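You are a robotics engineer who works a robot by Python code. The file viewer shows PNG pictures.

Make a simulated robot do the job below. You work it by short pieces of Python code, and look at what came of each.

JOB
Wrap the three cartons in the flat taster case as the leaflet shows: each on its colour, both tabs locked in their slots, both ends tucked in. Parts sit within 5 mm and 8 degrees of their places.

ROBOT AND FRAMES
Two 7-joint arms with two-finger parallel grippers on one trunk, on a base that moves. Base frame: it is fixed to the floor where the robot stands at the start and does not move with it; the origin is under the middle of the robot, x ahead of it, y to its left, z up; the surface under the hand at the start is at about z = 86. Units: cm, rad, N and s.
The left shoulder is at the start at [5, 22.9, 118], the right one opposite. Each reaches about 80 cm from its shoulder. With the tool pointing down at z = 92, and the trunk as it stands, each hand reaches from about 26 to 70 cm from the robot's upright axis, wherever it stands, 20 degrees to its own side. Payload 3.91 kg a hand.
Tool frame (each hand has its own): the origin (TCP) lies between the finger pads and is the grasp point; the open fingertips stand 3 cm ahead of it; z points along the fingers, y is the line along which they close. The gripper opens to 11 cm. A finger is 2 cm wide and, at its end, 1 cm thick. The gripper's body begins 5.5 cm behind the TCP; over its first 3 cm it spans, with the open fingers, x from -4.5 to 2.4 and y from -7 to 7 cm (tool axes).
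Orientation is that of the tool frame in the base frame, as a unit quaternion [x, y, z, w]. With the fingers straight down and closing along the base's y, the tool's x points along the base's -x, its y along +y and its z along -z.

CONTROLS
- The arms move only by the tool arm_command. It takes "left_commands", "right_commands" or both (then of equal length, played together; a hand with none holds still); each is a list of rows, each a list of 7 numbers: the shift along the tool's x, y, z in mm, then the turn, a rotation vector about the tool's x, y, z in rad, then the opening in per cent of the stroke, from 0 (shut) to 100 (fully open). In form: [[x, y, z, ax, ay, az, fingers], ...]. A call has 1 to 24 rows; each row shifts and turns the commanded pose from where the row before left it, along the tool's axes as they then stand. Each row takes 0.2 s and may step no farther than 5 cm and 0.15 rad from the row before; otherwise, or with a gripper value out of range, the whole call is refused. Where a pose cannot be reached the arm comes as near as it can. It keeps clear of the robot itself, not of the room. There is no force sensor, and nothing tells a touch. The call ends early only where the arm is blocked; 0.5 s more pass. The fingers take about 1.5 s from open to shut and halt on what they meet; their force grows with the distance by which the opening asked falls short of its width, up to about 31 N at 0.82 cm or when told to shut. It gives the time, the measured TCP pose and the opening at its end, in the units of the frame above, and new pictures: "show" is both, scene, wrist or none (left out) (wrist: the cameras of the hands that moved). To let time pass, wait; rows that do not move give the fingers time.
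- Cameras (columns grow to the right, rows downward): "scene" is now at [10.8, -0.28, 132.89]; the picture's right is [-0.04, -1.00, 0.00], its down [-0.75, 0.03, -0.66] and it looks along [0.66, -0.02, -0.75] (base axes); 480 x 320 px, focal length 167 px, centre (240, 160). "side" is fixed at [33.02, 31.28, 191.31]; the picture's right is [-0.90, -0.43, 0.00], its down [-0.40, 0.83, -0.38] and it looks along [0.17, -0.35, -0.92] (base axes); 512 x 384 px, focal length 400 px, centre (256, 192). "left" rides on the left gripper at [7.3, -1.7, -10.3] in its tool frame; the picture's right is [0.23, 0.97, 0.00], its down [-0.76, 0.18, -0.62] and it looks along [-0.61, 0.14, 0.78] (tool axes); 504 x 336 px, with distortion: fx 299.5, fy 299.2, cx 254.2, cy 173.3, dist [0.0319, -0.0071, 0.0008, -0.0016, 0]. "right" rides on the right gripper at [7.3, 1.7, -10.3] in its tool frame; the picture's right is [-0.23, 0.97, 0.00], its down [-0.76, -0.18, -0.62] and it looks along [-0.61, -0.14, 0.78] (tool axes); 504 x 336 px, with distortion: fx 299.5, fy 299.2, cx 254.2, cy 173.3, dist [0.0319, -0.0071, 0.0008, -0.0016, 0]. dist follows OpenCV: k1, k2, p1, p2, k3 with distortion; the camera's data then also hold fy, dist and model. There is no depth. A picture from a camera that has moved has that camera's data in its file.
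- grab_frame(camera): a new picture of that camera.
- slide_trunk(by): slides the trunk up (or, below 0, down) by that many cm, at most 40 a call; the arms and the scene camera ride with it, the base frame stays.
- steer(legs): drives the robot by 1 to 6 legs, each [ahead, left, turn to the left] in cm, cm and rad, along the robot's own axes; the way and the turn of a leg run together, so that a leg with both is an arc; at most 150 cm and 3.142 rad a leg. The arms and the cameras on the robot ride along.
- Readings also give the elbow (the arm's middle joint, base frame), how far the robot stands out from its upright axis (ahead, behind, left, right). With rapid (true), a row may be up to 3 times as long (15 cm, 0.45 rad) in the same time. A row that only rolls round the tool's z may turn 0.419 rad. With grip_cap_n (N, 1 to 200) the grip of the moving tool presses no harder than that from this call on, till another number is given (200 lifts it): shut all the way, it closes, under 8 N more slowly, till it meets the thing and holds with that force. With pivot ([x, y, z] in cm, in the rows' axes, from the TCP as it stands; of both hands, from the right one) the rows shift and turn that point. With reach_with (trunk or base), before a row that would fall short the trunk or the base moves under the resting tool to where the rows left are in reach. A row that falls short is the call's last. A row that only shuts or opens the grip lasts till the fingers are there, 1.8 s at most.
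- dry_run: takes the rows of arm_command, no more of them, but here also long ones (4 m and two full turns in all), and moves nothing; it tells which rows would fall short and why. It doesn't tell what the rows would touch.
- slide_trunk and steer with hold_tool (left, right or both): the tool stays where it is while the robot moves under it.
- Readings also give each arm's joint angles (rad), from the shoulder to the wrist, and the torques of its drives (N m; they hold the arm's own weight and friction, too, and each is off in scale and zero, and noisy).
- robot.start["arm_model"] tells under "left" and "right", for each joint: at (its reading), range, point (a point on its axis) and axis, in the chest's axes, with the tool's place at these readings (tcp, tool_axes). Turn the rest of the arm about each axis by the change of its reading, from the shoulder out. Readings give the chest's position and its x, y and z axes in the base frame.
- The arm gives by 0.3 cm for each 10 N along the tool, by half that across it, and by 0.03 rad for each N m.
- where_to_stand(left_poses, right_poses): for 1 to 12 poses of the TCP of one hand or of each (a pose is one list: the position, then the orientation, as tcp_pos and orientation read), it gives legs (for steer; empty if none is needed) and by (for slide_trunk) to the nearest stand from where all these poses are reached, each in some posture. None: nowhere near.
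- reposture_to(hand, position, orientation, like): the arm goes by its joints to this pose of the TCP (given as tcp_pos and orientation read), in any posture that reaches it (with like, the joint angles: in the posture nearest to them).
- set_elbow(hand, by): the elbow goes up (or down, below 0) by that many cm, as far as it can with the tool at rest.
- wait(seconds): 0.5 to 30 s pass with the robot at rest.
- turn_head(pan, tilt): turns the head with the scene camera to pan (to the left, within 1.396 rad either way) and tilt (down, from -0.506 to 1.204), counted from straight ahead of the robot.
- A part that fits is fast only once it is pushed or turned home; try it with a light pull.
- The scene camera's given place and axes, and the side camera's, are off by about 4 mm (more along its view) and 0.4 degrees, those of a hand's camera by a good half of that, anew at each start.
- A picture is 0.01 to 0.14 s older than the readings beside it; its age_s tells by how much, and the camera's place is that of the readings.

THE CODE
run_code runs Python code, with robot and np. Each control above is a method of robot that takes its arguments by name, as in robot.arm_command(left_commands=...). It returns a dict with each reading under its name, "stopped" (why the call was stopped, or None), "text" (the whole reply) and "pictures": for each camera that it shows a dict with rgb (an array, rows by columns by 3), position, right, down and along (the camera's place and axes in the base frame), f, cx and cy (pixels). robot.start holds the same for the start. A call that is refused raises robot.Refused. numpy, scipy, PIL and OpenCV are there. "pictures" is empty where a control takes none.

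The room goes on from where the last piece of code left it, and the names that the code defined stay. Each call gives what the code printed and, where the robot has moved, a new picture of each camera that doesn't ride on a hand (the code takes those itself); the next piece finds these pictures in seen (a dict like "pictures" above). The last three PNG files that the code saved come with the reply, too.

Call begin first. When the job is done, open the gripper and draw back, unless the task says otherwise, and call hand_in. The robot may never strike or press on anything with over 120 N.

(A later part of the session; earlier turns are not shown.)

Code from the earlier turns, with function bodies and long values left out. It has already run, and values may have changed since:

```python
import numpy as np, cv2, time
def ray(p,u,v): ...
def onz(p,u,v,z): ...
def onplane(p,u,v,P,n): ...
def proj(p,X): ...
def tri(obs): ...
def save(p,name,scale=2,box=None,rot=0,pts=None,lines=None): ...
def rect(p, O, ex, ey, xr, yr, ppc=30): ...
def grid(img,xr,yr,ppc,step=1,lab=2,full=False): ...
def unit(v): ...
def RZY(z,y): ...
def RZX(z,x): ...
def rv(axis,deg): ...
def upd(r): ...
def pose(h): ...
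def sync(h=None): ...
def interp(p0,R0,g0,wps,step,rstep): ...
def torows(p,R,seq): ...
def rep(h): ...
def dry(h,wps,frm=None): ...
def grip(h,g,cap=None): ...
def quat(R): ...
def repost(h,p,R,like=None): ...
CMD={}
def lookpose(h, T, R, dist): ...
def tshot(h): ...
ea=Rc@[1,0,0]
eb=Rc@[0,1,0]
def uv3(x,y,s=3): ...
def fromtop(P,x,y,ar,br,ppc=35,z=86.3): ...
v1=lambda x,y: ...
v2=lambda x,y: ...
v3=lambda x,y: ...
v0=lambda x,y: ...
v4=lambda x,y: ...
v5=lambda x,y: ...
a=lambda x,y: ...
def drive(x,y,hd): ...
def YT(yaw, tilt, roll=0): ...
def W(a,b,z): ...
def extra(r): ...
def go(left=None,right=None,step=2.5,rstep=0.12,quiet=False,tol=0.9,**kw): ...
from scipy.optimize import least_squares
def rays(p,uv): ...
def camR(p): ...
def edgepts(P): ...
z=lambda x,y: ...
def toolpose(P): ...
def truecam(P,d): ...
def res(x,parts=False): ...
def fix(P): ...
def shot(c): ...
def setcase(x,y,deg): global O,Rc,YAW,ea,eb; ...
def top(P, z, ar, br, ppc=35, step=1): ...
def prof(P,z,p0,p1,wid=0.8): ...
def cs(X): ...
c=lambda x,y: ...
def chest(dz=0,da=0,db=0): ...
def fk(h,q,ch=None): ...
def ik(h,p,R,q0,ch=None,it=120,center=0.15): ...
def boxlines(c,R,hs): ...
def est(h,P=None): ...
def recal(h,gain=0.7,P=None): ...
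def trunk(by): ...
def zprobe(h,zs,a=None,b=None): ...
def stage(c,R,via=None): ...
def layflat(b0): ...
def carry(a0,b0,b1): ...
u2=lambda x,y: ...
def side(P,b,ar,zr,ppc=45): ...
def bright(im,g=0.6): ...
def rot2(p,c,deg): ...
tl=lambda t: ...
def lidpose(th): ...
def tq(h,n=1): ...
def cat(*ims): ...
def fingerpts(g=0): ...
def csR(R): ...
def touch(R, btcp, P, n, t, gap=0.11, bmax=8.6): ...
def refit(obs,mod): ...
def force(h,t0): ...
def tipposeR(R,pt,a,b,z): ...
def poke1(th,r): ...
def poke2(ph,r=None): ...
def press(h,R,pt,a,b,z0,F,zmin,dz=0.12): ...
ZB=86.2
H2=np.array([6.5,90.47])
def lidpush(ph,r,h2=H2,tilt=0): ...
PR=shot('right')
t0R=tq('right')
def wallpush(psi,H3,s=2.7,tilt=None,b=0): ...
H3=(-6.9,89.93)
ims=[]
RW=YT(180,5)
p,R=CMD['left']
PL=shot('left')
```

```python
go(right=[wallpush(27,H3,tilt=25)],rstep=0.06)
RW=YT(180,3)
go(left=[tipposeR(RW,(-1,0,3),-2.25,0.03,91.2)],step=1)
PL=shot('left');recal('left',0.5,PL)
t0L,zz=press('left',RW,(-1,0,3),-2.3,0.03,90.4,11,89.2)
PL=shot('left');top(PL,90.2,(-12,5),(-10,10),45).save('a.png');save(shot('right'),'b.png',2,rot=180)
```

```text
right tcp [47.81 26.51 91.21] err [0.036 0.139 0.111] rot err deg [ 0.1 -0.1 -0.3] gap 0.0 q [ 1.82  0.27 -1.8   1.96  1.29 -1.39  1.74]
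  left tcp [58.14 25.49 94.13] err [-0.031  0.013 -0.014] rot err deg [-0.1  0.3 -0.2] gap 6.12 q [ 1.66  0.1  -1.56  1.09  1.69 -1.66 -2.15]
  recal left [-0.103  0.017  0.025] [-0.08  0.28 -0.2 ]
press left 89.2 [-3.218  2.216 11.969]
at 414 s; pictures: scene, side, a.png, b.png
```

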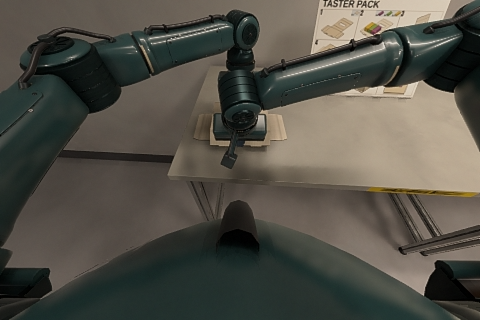

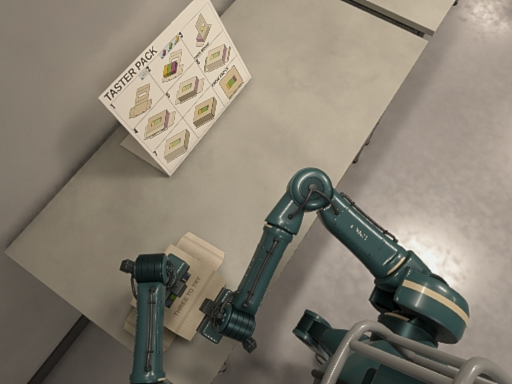

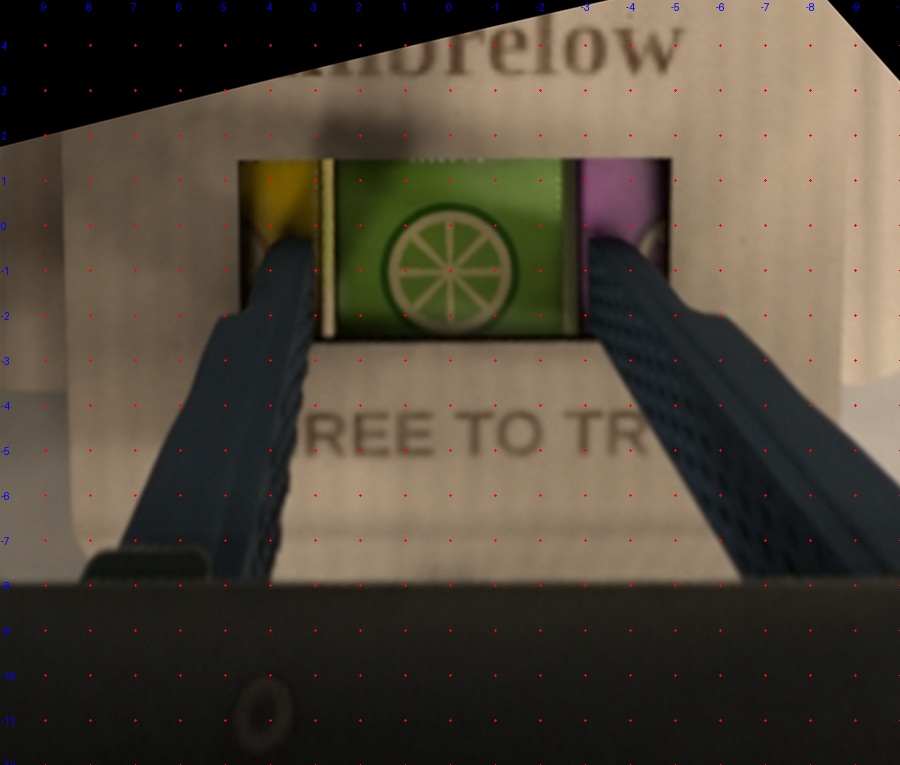

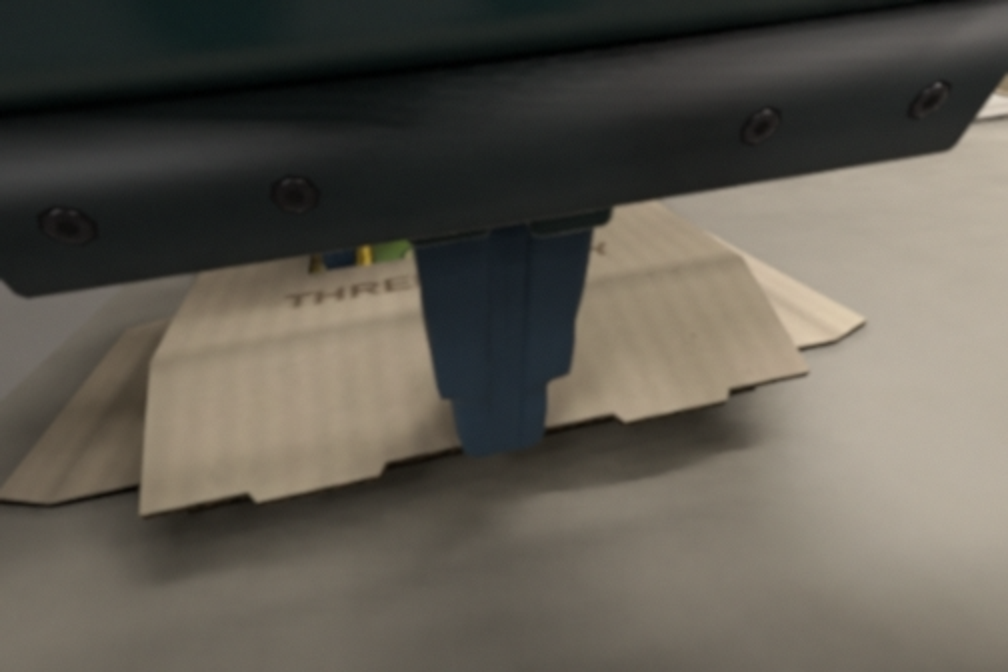

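```python
def fitwall(P,tl,tr,bl,br,s=2):
    ob=np.array([uv3(*q,s) for q in(tl,tr,bl,br)])
    def mod(x):
        a3,z3,psi,db=x;t=np.radians(psi);n=np.array([-np.sin(t),np.cos(t)])*0.1;e=np.array([a3,z3])+4.25*np.array([-np.cos(t),-np.sin(t)])+n
        h=np.array([a3,z3])+np.array([-np.sin(t/2),np.cos(t/2)])*0.1
        return np.array([W(h[0],8.58+db,h[1]),W(h[0],-8.58+db,h[1]),W(e[0],8.4+db,e[1]),W(e[0],-8.4+db,e[1])])
    s_=least_squares(lambda x:(proj(P,mod(x))-ob).ravel(),[-6.8,90.2,50,0]);print('a3,z3,psi,db',s_.x,'res',s_.fun.round(1));return s_.x
fitwall(shot('right'),(152,357),(742,253),(139,516),(809,373))
go(left=[tipposeR(RW,(-1,0,3),-2.3,0.05,89.95),tipposeR(RW,(-1,0,3),-2.55,0.05,89.95),tipposeR(RW,(-1,0,3),-2.55,0.05,89.2)],step=0.3);print(force('left',t0L))
t0R=tq('right')
go(right=[wallpush(p,H3,s=2.9,tilt=np.interp(p,[30,50],[25,30])) for p in np.arange(29,57.1,2)]);print(force('right',t0R),force('left',t0L))
PR=shot('right');save(PR,'b.png',2,rot=180);top(shot('left'),90.2,(-12,5),(-10,10),35).save('a.png')
```

```text
a3,z3,psi,db [-6.775 90.116 29.375  0.014] res [ 1.1 -0.9 -0.  -0.1 -0.8  0.6 -0.2  0.3]
  left tcp [58.01 25.56 92.9 ] err [0.136 0.037 0.756] rot err deg [-0.2 -0.8  0. ] gap 6.15 q [ 1.63  0.11 -1.56  1.12  1.66 -1.63 -2.13]
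[ 2.13   2.158 10.448]
  right tcp [48.21 26.41 90.02] err [-0.154  0.092  0.364] rot err deg [ 0.1 -0.3 -0.1] gap 0.0 q [ 1.79  0.25 -1.85  1.99  1.15 -1.38  1.83]
[-3.834 -0.941  2.911] [ 3.423  2.226 10.485]
at 419 s; pictures: scene, side, b.png, a.png
```

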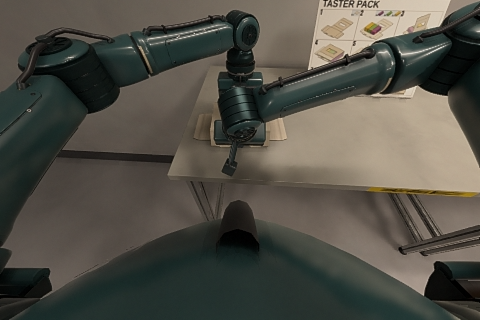

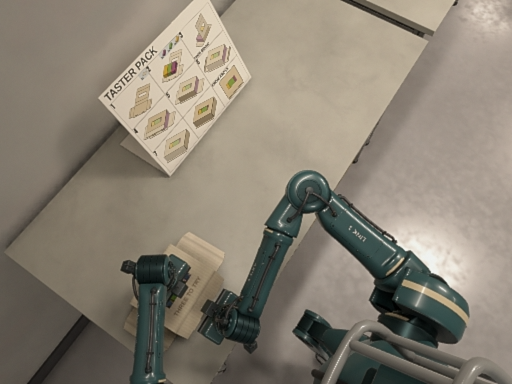

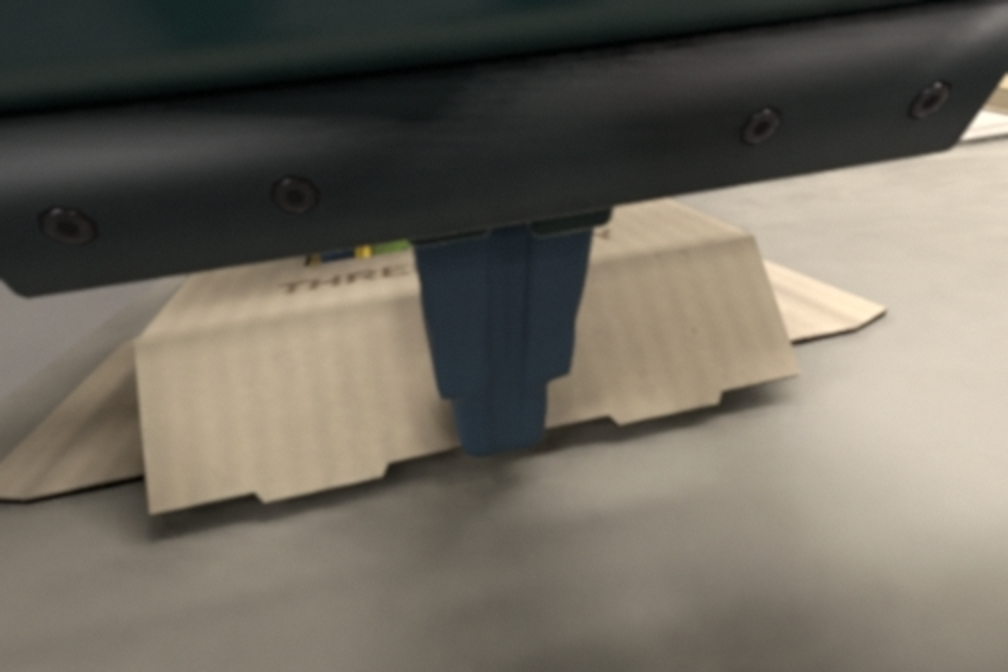

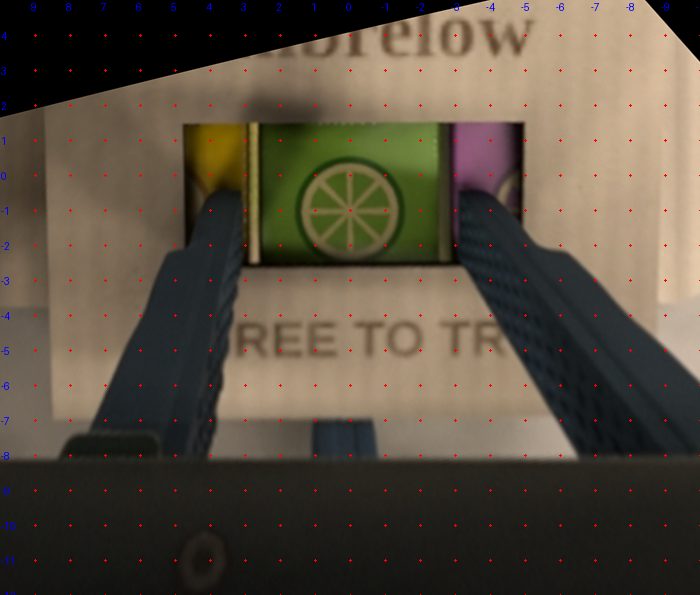

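```python
fitwall(PR,(135,345),(755,237),(149,515),(800,373))
go(right=[wallpush(p,(-6.85,np.interp(p,[57,72],[89.93,90.9])),s=2.9,tilt=30) for p in np.arange(58.5,72.1,1.5)]);print(force('right',t0R),force('left',t0L))
PR=shot('right');save(PR,'b.png',2,rot=180);top(shot('left'),90.2,(-12,5),(-10,10),35).save('a.png')
```

```text
a3,z3,psi,db [-6.725 89.958 50.354  0.066] res [-0.1  0.9  1.1  0.6 -0.1 -0.  -0.8 -1.5]
  right tcp [48.59 26.38 90.18] err [-0.492  0.126 -0.094] rot err deg [-0.1  0.4  0.2] gap 0.0 q [ 1.8   0.26 -1.85  1.96  1.17 -1.37  1.79]
[-7.537  0.133 -5.021] [ 3.225  1.859 10.755]
at 421 s; pictures: scene, side, b.png, a.png
```

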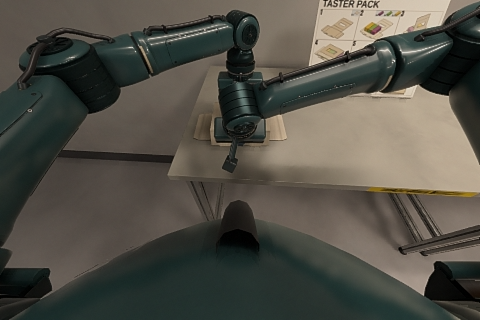

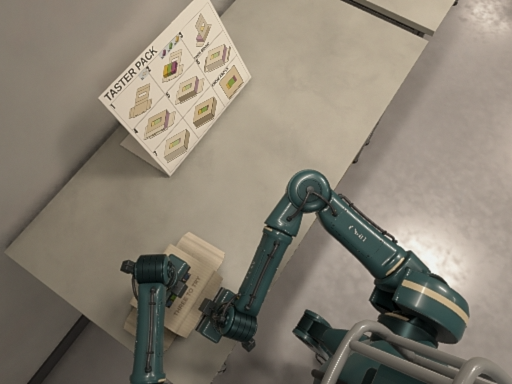

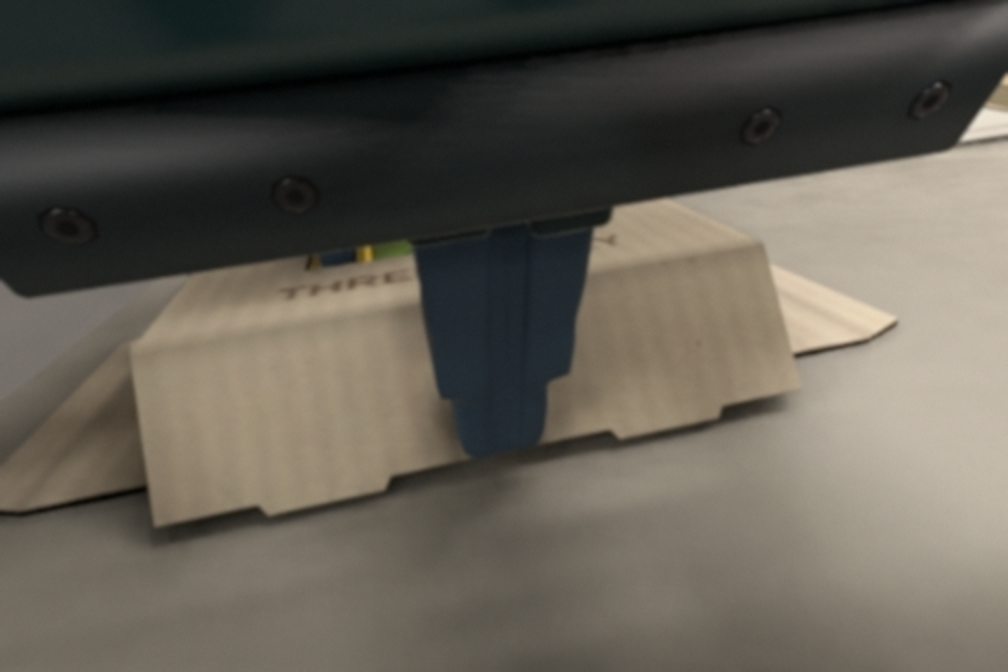

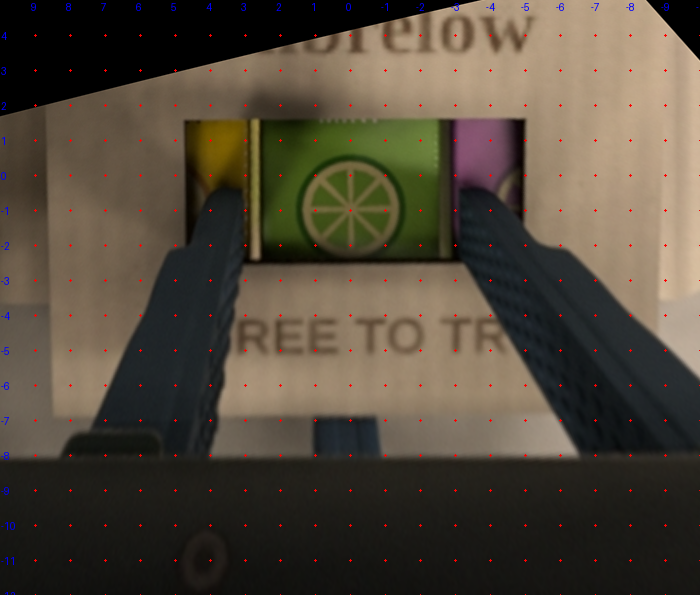

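```python
fitwall(PR,(130,349),(762,243),(154,528),(802,389))
go(left=[tipposeR(RW,(-1,0,3),-2.6,0.05,90.45)],step=0.15);print(force('right',t0R),force('left',t0L))
PR=shot('right');save(PR,'b.png',2,rot=180);top(shot('left'),90.6,(-12,5),(-10,10),35).save('a.png')
```

```text
a3,z3,psi,db [-6.577 90.096 56.256  0.108] res [-0.2 -1.  -0.2  0.6  0.3  0.6  0.1 -0.2]
  left tcp [57.93 25.61 93.32] err [ 0.106  0.082 -0.074] rot err deg [ 0.1 -0.   0. ] gap 6.15 q [ 1.64  0.1  -1.55  1.1   1.66 -1.66 -2.14]
[-1.86   1.595 -2.87 ] [ 0.453 -0.274 -1.8  ]
at 423 s; pictures: scene, side, b.png, a.png
```

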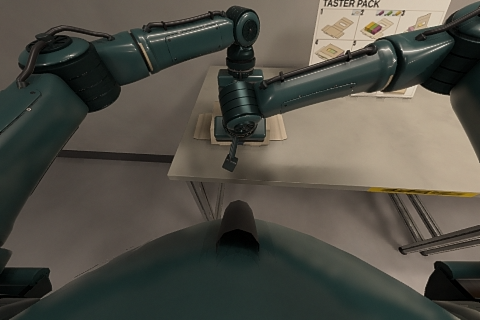

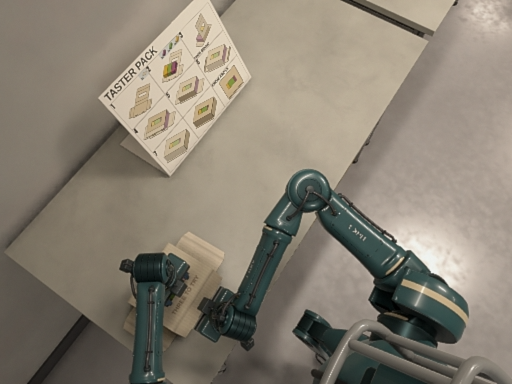

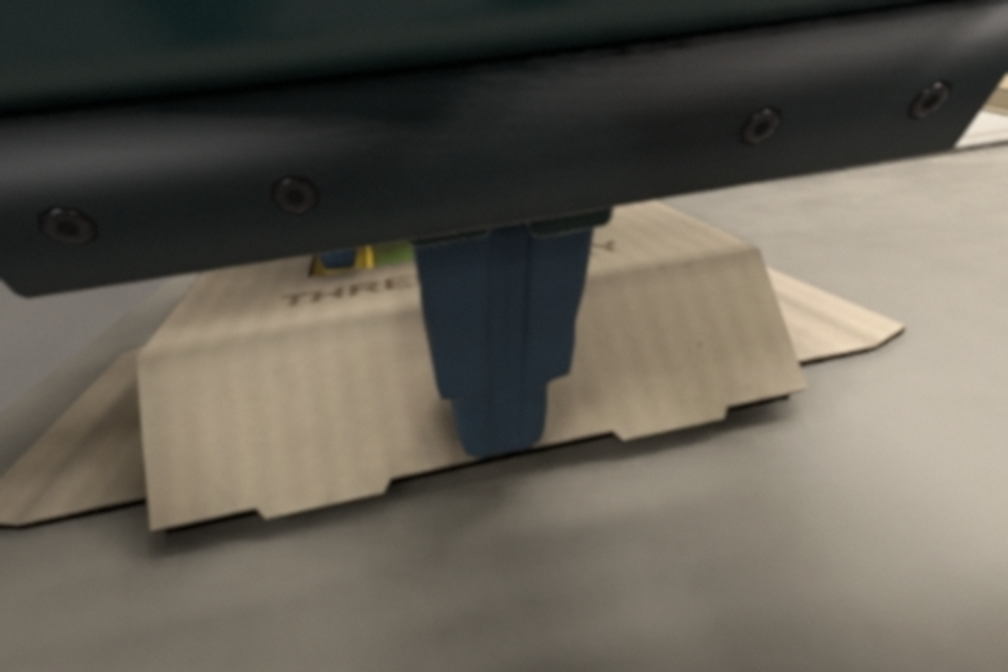

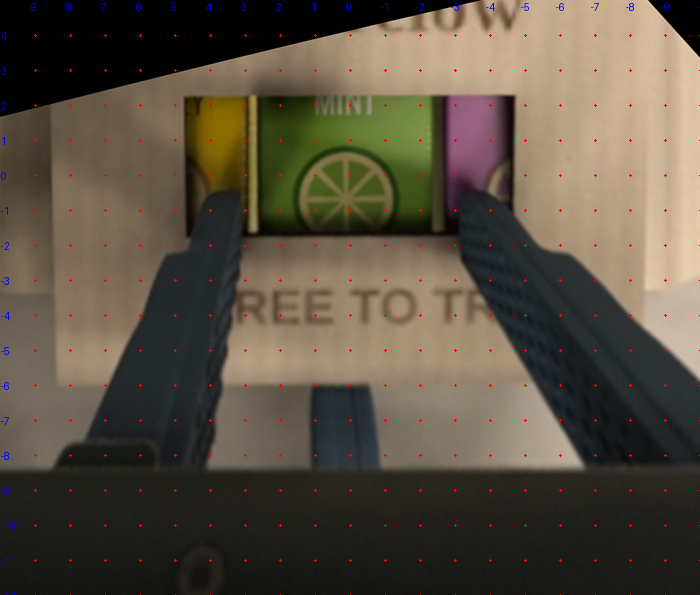

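```python
fitwall(PR,(139,352),(761,249),(149,530),(806,389))
go(right=[wallpush(50,(-6.6,90.0),s=2.9,tilt=30)],step=0.3);print(force('right',t0R))
RB_=YT(180,-10);ptb=(-1,0,1.3)
go(left=[tipposeR(RW,(-1,0,3),-2.0,0.05,93),tipposeR(RB_,ptb,8.3,0,94.5)+(75,),tipposeR(RB_,ptb,8.3,0,90.55)],step=1.5)
PL=shot('left');recal('left',0.6,PL);t0L=tq('left');A=top(PL,90.55,(-2,10),(-10,10),35)
go(left=[tipposeR(RB_,ptb,6.7,0,90.55)],step=0.2);print(force('right',t0R),force('left',t0L))
PL=shot('left');cat(A,top(PL,90.55,(-2,10),(-10,10),35)).save('a.png')
PR=shot('right');save(PR,'b.png',2,rot=180)
```

```text
a3,z3,psi,db [-6.182 90.16  50.345 -0.003] res [ 0.9 -1.7  1.2  1.3 -1.   0.4 -0.9  0.1]
  right tcp [48.44 26.38 90.02] err [0.053 0.064 0.073] rot err deg [-0.2 -0.4 -0.2] gap 0.0 q [ 1.79  0.25 -1.85  1.98  1.15 -1.38  1.82]
[ 1.294  0.473 -2.258]
  left tcp [68.23 24.57 92.1 ] err [-0.052  0.022  0.096] rot err deg [-0.  -0.1  0.1] gap 8.25 q [ 1.64 -0.1  -1.64  0.6   1.57 -1.45 -2.44]
  recal left [-0.073  0.068  0.008] [-0.05 -0.11  0.08]
  left tcp [66.91 24.76 92.18] err [0.222 0.07  0.176] rot err deg [-0.  -0.3  0.1] gap 8.25 q [ 1.65 -0.04 -1.64  0.75  1.55 -1.45 -2.35]
[-2.777  0.238 -3.085] [ 4.296  1.202 -0.366]
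at 429 s; pictures: scene, side, a.png, b.png
```

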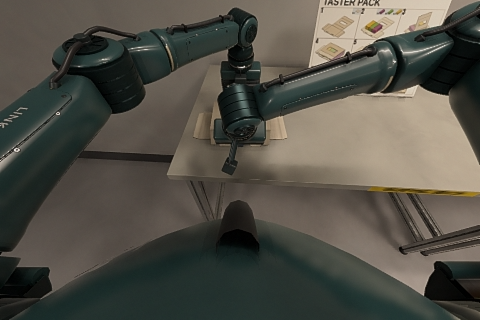

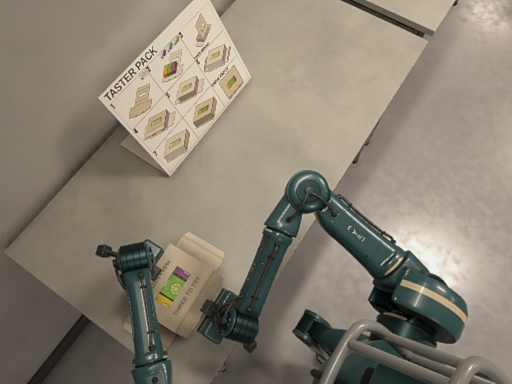

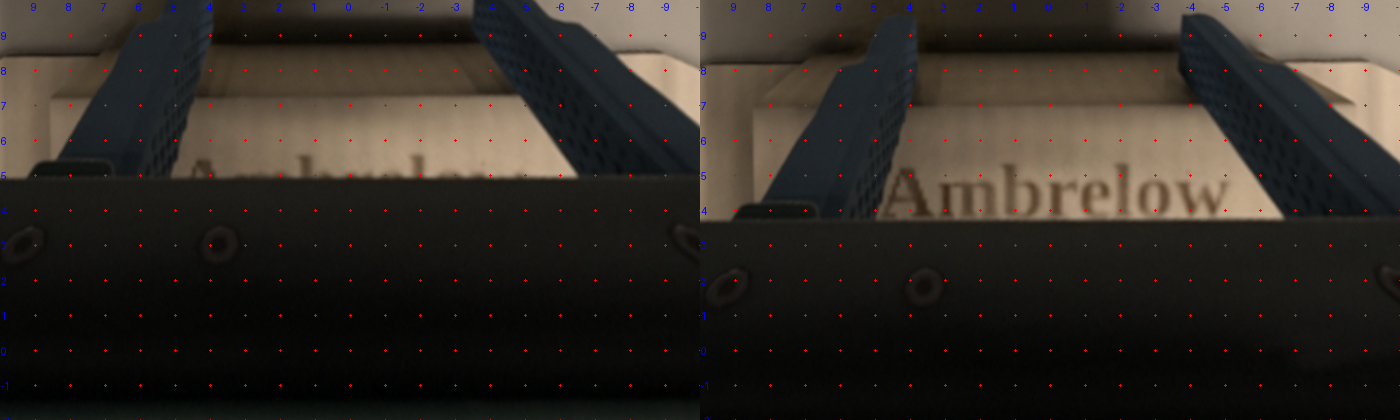

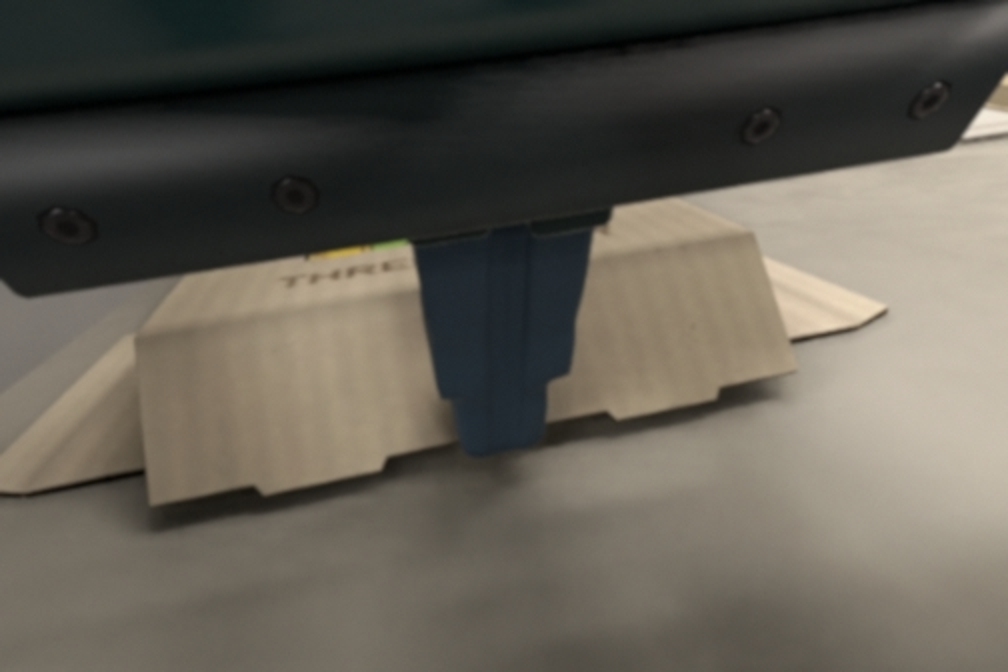

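```python
x_=fitwall(PR,(136,339),(752,232),(150,507),(795,371))
def tipnow(h,pt,P=None):
    p,R=est(h,P);return cs(p+R@np.array(pt,float))
def tipcmd(h,pt): return cs(CMD[h][0]+CMD[h][1]@np.array(pt,float))
ptr=(-1,0,3);print(tipnow('right',ptr,PR),tipcmd('right',ptr))
t0R=t0R  # baseline offset (1.3,0.5,-2.3)
FR=lambda:force('right',t0R)-[1.3,0.5,-2.3]
RF=YT(0,30);c=tipcmd('right',ptr)
go(right=[tipposeR(RF,ptr,c[0]+0.25,0,c[2]+0.3),tipposeR(RF,ptr,c[0]+0.5,0,c[2]+0.7)],left=[tipposeR(RB_,ptb,6.4,0,90.55),tipposeR(RB_,ptb,6.25,0,90.55)],step=0.1)
print(FR(),force('left',t0L))
PR=shot('right');save(PR,'b.png',2,rot=180);top(shot('left'),90.55,(2,10),(-10,10),35).save('a.png');print(tipnow('right',ptr,PR),tipcmd('right',ptr))
```

```text
a3,z3,psi,db [-6.56  89.959 51.251 -0.051] res [ 0.3  0.8  0.9 -0.  -0.4 -0.3 -0.7 -0.5]
[-8.654 -0.007 87.79 ] [-8.548  0.    87.849]
  left tcp [66.67 24.76 92.14] err [0.43  0.03  0.136] rot err deg [-0.1 -0.6  0.2] gap 8.25 q [ 1.65 -0.02 -1.64  0.79  1.54 -1.45 -2.32]
  right tcp [48.59 26.37 90.28] err [-0.295  0.098 -0.367] rot err deg [-0.2  0.7  0. ] gap 0.0 q [ 1.8   0.26 -1.83  1.98  1.18 -1.39  1.79]
[-7.36  -0.047 -2.452] [ 8.6    1.088 -1.491]
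[-8.378  0.073 88.183] [-8.048  0.    88.549]
at 431 s; pictures: scene, side, b.png, a.png
```

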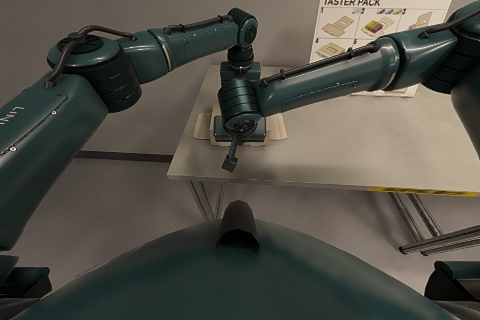

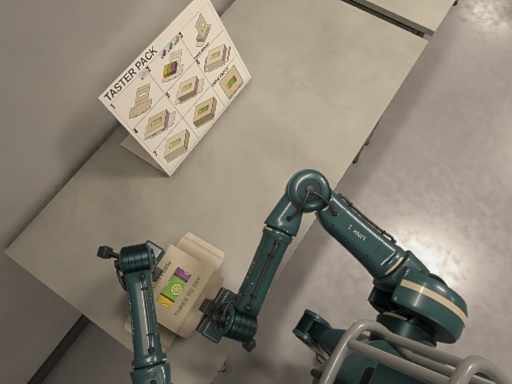

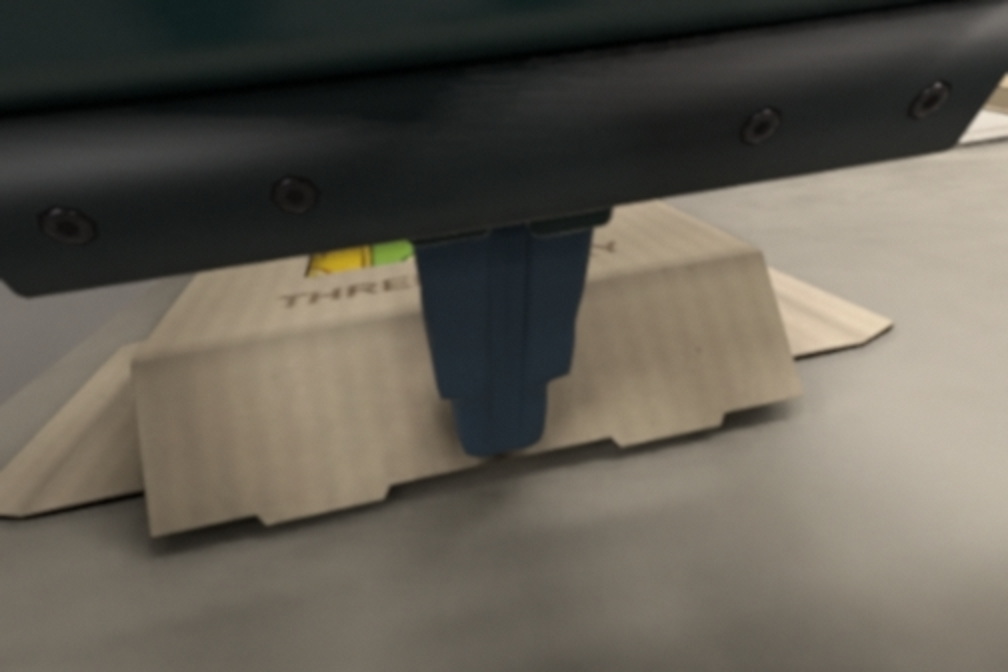

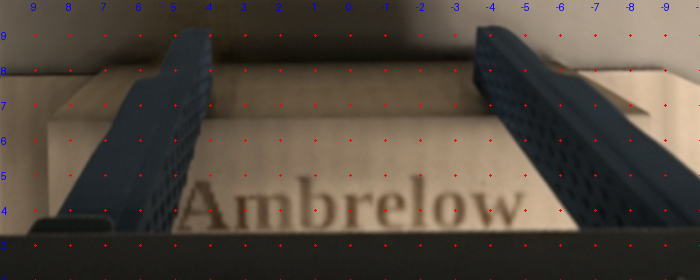

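```python
x_=fitwall(PR,(132,363),(761,252),(151,539),(802,398))
# unload, slide down the wall, take it up again
go(right=[tipposeR(RF,ptr,-9.1,0,88.5)],left=[tipposeR(RB_,ptb,6.55,0,90.55)],step=0.25);print(FR())
go(right=[wallpush(38,(-6.8,89.95),s=3.15,tilt=30)],step=0.3);t0R=tq('right');FR=lambda:force('right',t0R);print(tipnow('right',ptr))
go(right=[wallpush(p,(-6.8,89.95),s=3.15,tilt=30) for p in np.arange(40,56.1,2)],quiet=True);print(FR())
def wp(psi,a3,z3,s=3.15,comp=0.3):
    p,R=wallpush(psi,(a3,z3),s=s,tilt=30);return (p+ea*comp,R)
go(right=[wp(p,-6.8,max(89.95,86.05+4.55*np.sin(np.radians(p))),comp=np.interp(p,[56,62],[0,0.3])) for p in np.arange(57,66.1,1)],left=[tipposeR(RB_,ptb,6.3,0,90.55)]);print(FR(),force('left',t0L))
PR=shot('right');save(PR,'b.png',2,rot=180);top(shot('left'),90.55,(2,10),(-10,10),35).save('a.png');print(tipnow('right',ptr,PR),tipcmd('right',ptr))
```

```text
a3,z3,psi,db [-6.848 89.937 54.224  0.114] res [ 0.2  0.7  0.2 -0.5 -0.1  0.5 -0.3 -0.9]
  left tcp [66.61 24.72 92.19] err [0.071 0.017 0.186] rot err deg [-0.1 -0.1  0.1] gap 8.2 q [ 1.65 -0.03 -1.64  0.77  1.55 -1.45 -2.34]
  right tcp [47.92 26.41 90.6 ] err [0.083 0.045 0.002] rot err deg [-0.1 -0.3 -0. ] gap 0.0 q [ 1.8   0.26 -1.83  2.    1.17 -1.4   1.82]
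[ 0.396  0.288 -0.824]
  right tcp [47.55 26.46 90.13] err [-0.038  0.073 -0.065] rot err deg [-0.1 -0.3 -0. ] gap 0.0 q [ 1.81  0.25 -1.85  2.01  1.16 -1.39  1.84]
[-9.353  0.038 88.025]
[-3.084 -1.577  3.482]
  left tcp [66.57 24.73 92.19] err [0.28  0.005 0.186] rot err deg [-0.2 -0.6  0.1] gap 8.21 q [ 1.65 -0.02 -1.64  0.78  1.54 -1.45 -2.33]
  right tcp [48.6  26.39 89.51] err [-0.451  0.133  0.038] rot err deg [0.1 0.4 0.2] gap 0.0 q [ 1.79  0.25 -1.85  1.97  1.16 -1.37  1.8 ]
[-9.95  -0.465  2.05 ] [ 7.329  0.067 -1.979]
[-8.387  0.126 87.457] [-7.882 -0.    87.374]
at 438 s; pictures: scene, side, b.png, a.png
```

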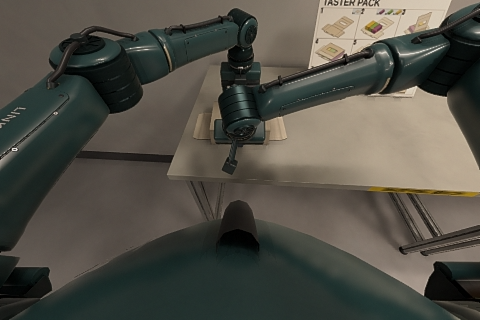

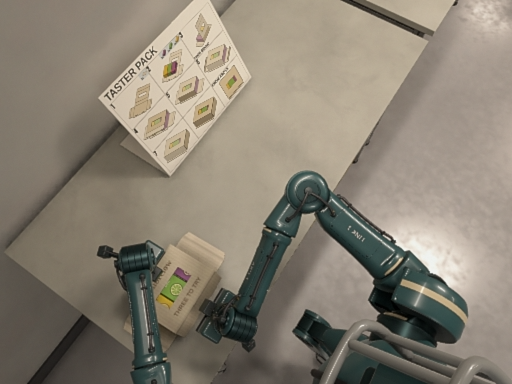

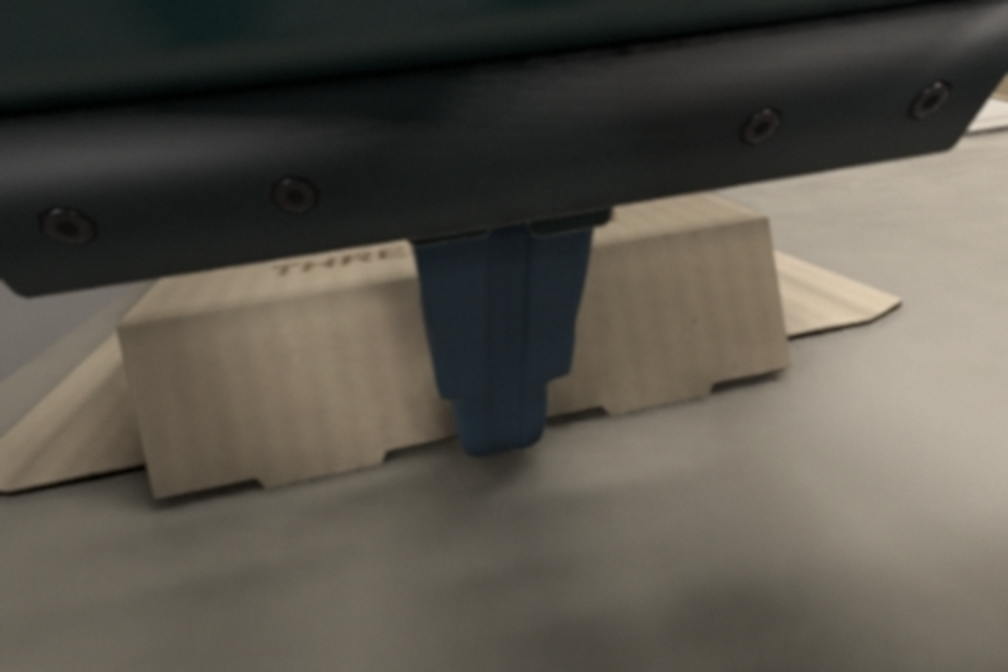

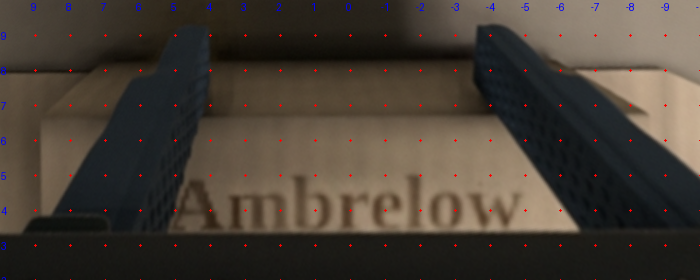

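```python
x_=fitwall(PR,(118,328),(768,217),(154,499),(790,366))
c=tipcmd('right',ptr)
go(right=[tipposeR(RF,ptr,c[0]+0.2,0,c[2]+0.2),tipposeR(RF,ptr,c[0]+0.5,0,c[2]+0.9)],step=0.1)
print(FR(),force('left',t0L))
PR=shot('right');save(PR,'b.png',2,rot=180);print(tipnow('right',ptr,PR),tipcmd('right',ptr))
```

```text
a3,z3,psi,db [-6.979 90.293 66.481  0.127] res [ 0.4  1.5  0.6  0.2 -0.6 -0.3 -0.3 -1.5]
  right tcp [49.3  26.34 90.29] err [-0.249  0.127 -0.082] rot err deg [0.1 0.4 0.2] gap 0.0 q [ 1.8   0.26 -1.84  1.95  1.18 -1.37  1.77]
[-7.16   0.379 -2.007] [ 7.876  0.638 -1.906]
[-7.647  0.17  88.077] [-7.382  0.    88.274]
at 440 s; pictures: scene, side, b.png
```

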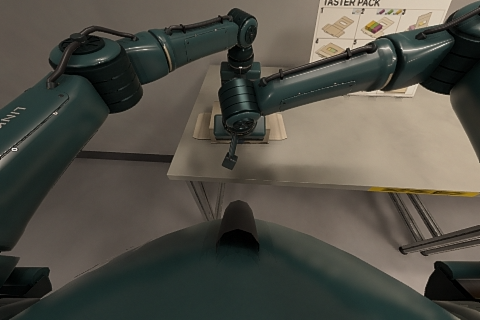

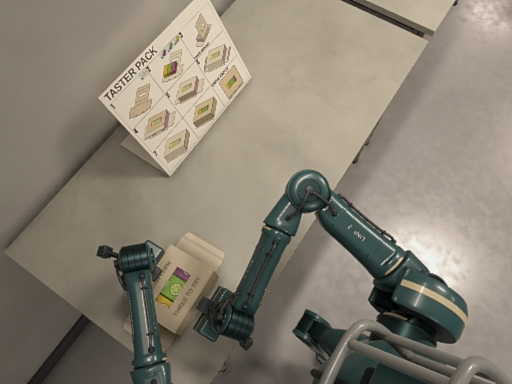

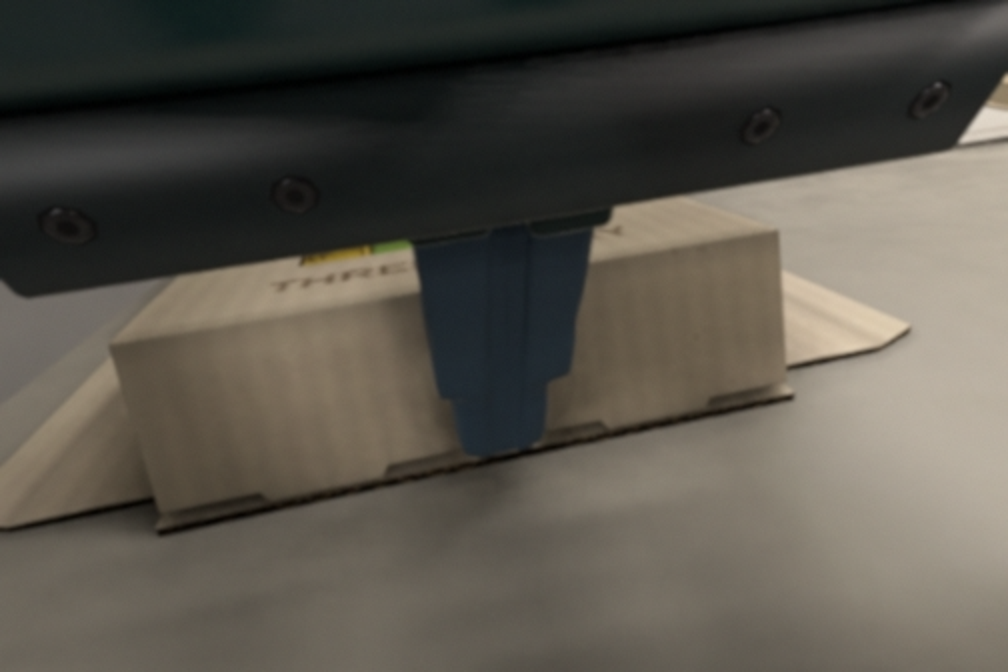

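```python
x_=fitwall(PR,(110,346),(779,230),(161,513),(787,382))
c=tipcmd('right',ptr)
go(right=[tipposeR(RF,ptr,c[0]+0.45,0,c[2]+0.05)],step=0.1)
print(FR(),force('left',t0L))
PR=shot('right');save(PR,'b.png',2,rot=180);print(tipnow('right',ptr,PR),tipcmd('right',ptr))
top(PR,ZB,(-10,-3),(-10,10),60).save('a.png')
```

```text
a3,z3,psi,db [-6.827 90.586 76.44   0.203] res [ 0.3  1.  -0.   0.  -0.5 -0.5  0.3 -0.6]
  right tcp [49.64 26.24 90.24] err [-0.357  0.067 -0.182] rot err deg [0.1 0.5 0.2] gap 0.0 q [ 1.8   0.26 -1.84  1.94  1.18 -1.36  1.76]
[-7.692 -0.194 -0.68 ] [ 7.868  0.462 -1.627]
[-7.317  0.069 88.022] [-6.932 -0.    88.324]
at 442 s; pictures: scene, side, b.png, a.png
```

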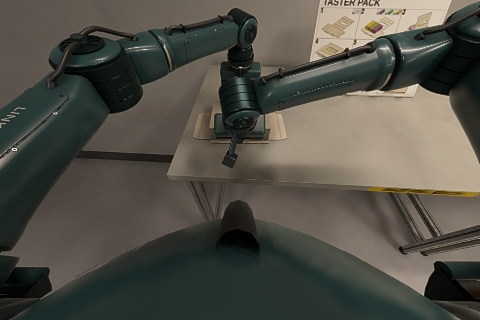

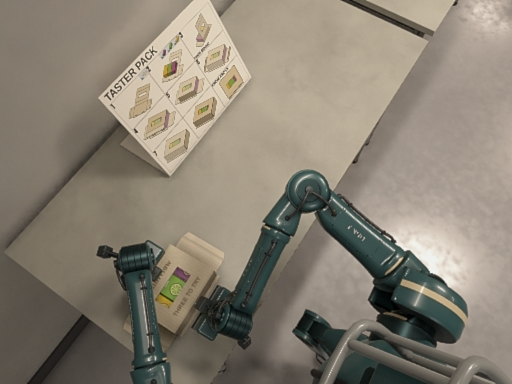

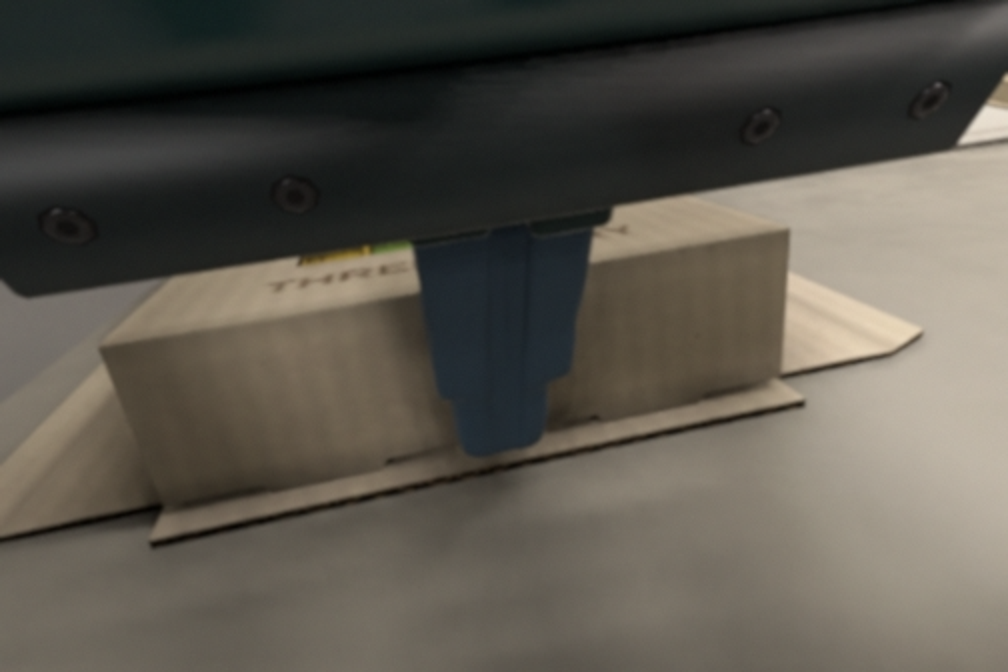

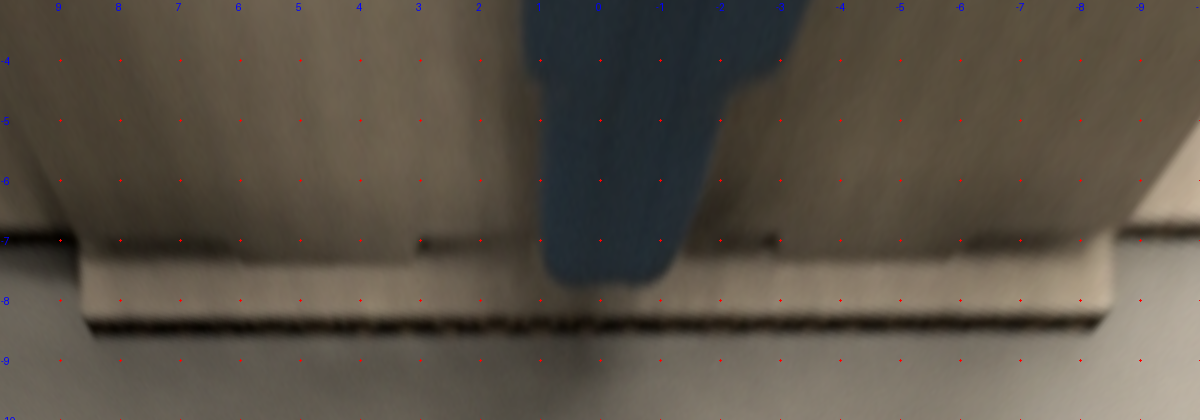

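```python
x_=fitwall(PR,(100,347),(790,228),(164,506),(781,376))
c=tipcmd('right',ptr)
go(right=[tipposeR(RF,ptr,c[0]+0.25,0,c[2]-0.05)],step=0.07)
print(FR(),force('left',t0L))
PR=shot('right');save(PR,'b.png',2,rot=180);print(tipnow('right',ptr,PR),tipcmd('right',ptr))
bright(top(PR,ZB,(-10,-3),(-10,10),60),0.7).save('a.png')
```

```text
a3,z3,psi,db [-6.939 90.684 86.043  0.086] res [ 0.4  1.  -0.2 -0.3 -0.4  0.3  0.2 -1.4]
  right tcp [50.04 26.24 90.12] err [-0.206  0.089 -0.252] rot err deg [0.  0.5 0.2] gap 0.0 q [ 1.79  0.26 -1.84  1.93  1.18 -1.36  1.75]
[-7.494  0.047 -2.503] [ 7.769  0.792 -1.123]
[-6.989  0.063 88.052] [-6.682  0.    88.274]
at 443 s; pictures: scene, side, b.png, a.png
```

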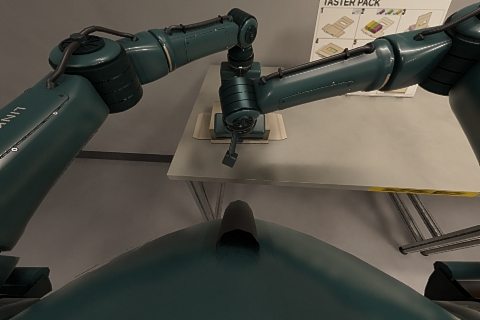

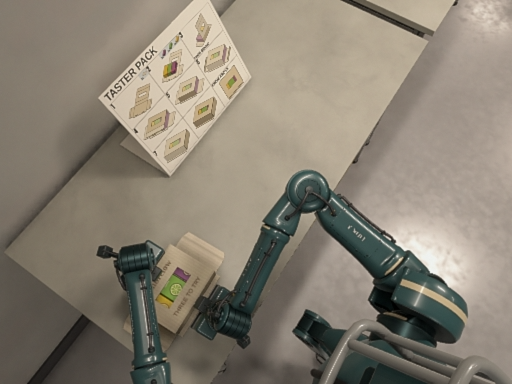

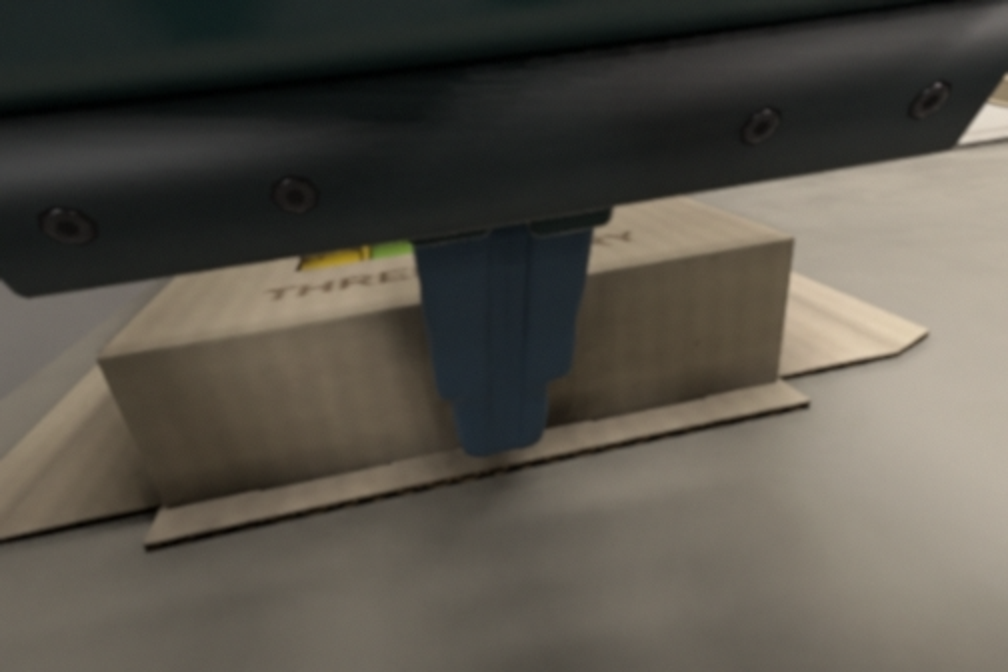

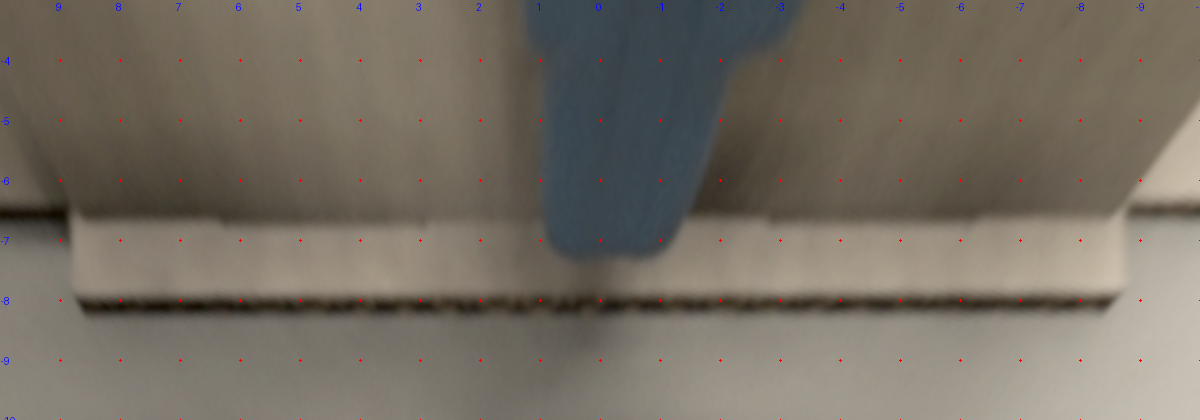

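```python
x_=fitwall(PR,(96,360),(794,238),(165,507),(778,380))
c=tipcmd('right',ptr)
go(right=[tipposeR(RF,ptr,c[0]-0.05,0,c[2]-0.55)],step=0.08);print(FR(),force('left',t0L))
go(right=[tipposeR(RF,ptr,c[0]-0.7,0,c[2]-0.4),tipposeR(RF,ptr,c[0]-1.5,0,c[2]-0.2)],left=[tipposeR(RB_,ptb,6.75,0,90.55),tipposeR(RB_,ptb,6.8,0,90.55)],step=0.1);print(FR(),force('left',t0L))
PR=shot('right');save(PR,'b.png',2,rot=180)
go(left=[tipposeR(RB_,ptb,8.3,0,90.55)],step=0.2)
upd(robot.wait(seconds=1.5))
PR2=shot('right');save(PR2,'c.png',2,rot=180);top(shot('left'),90.55,(2,10),(-10,10),35).save('a.png')
```

```text
a3,z3,psi,db [-6.929 90.626 91.676  0.097] res [ 0.7  1.4 -0.6  0.3 -1.1 -0.7  1.1 -1.2]
  right tcp [49.96 26.29 89.59] err [-0.236  0.135 -0.232] rot err deg [0.2 0.5 0.1] gap 0.0 q [ 1.78  0.26 -1.85  1.92  1.16 -1.36  1.76]
[-6.746 -0.095 -2.142] [ 7.962  0.895 -1.965]
  left tcp [66.83 24.7  92.  ] err [ 0.042  0.019 -0.004] rot err deg [-0.1  0.   0. ] gap 8.25 q [ 1.65 -0.04 -1.64  0.75  1.55 -1.46 -2.35]
  right tcp [48.66 26.36 89.92] err [-0.092  0.076 -0.252] rot err deg [-0.1 -0.  -0. ] gap 0.0 q [ 1.81  0.26 -1.85  1.97  1.17 -1.37  1.8 ]
[ 0.582 -0.278 -3.01 ] [0.197 0.493 0.124]
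  left tcp [68.38 24.59 91.98] err [ 0.098  0.042 -0.024] rot err deg [-0.1  0.   0. ] gap 8.25 q [ 1.64 -0.12 -1.62  0.57  1.55 -1.46 -2.46]
at 452 s; pictures: scene, side, b.png, c.png, a.png
```

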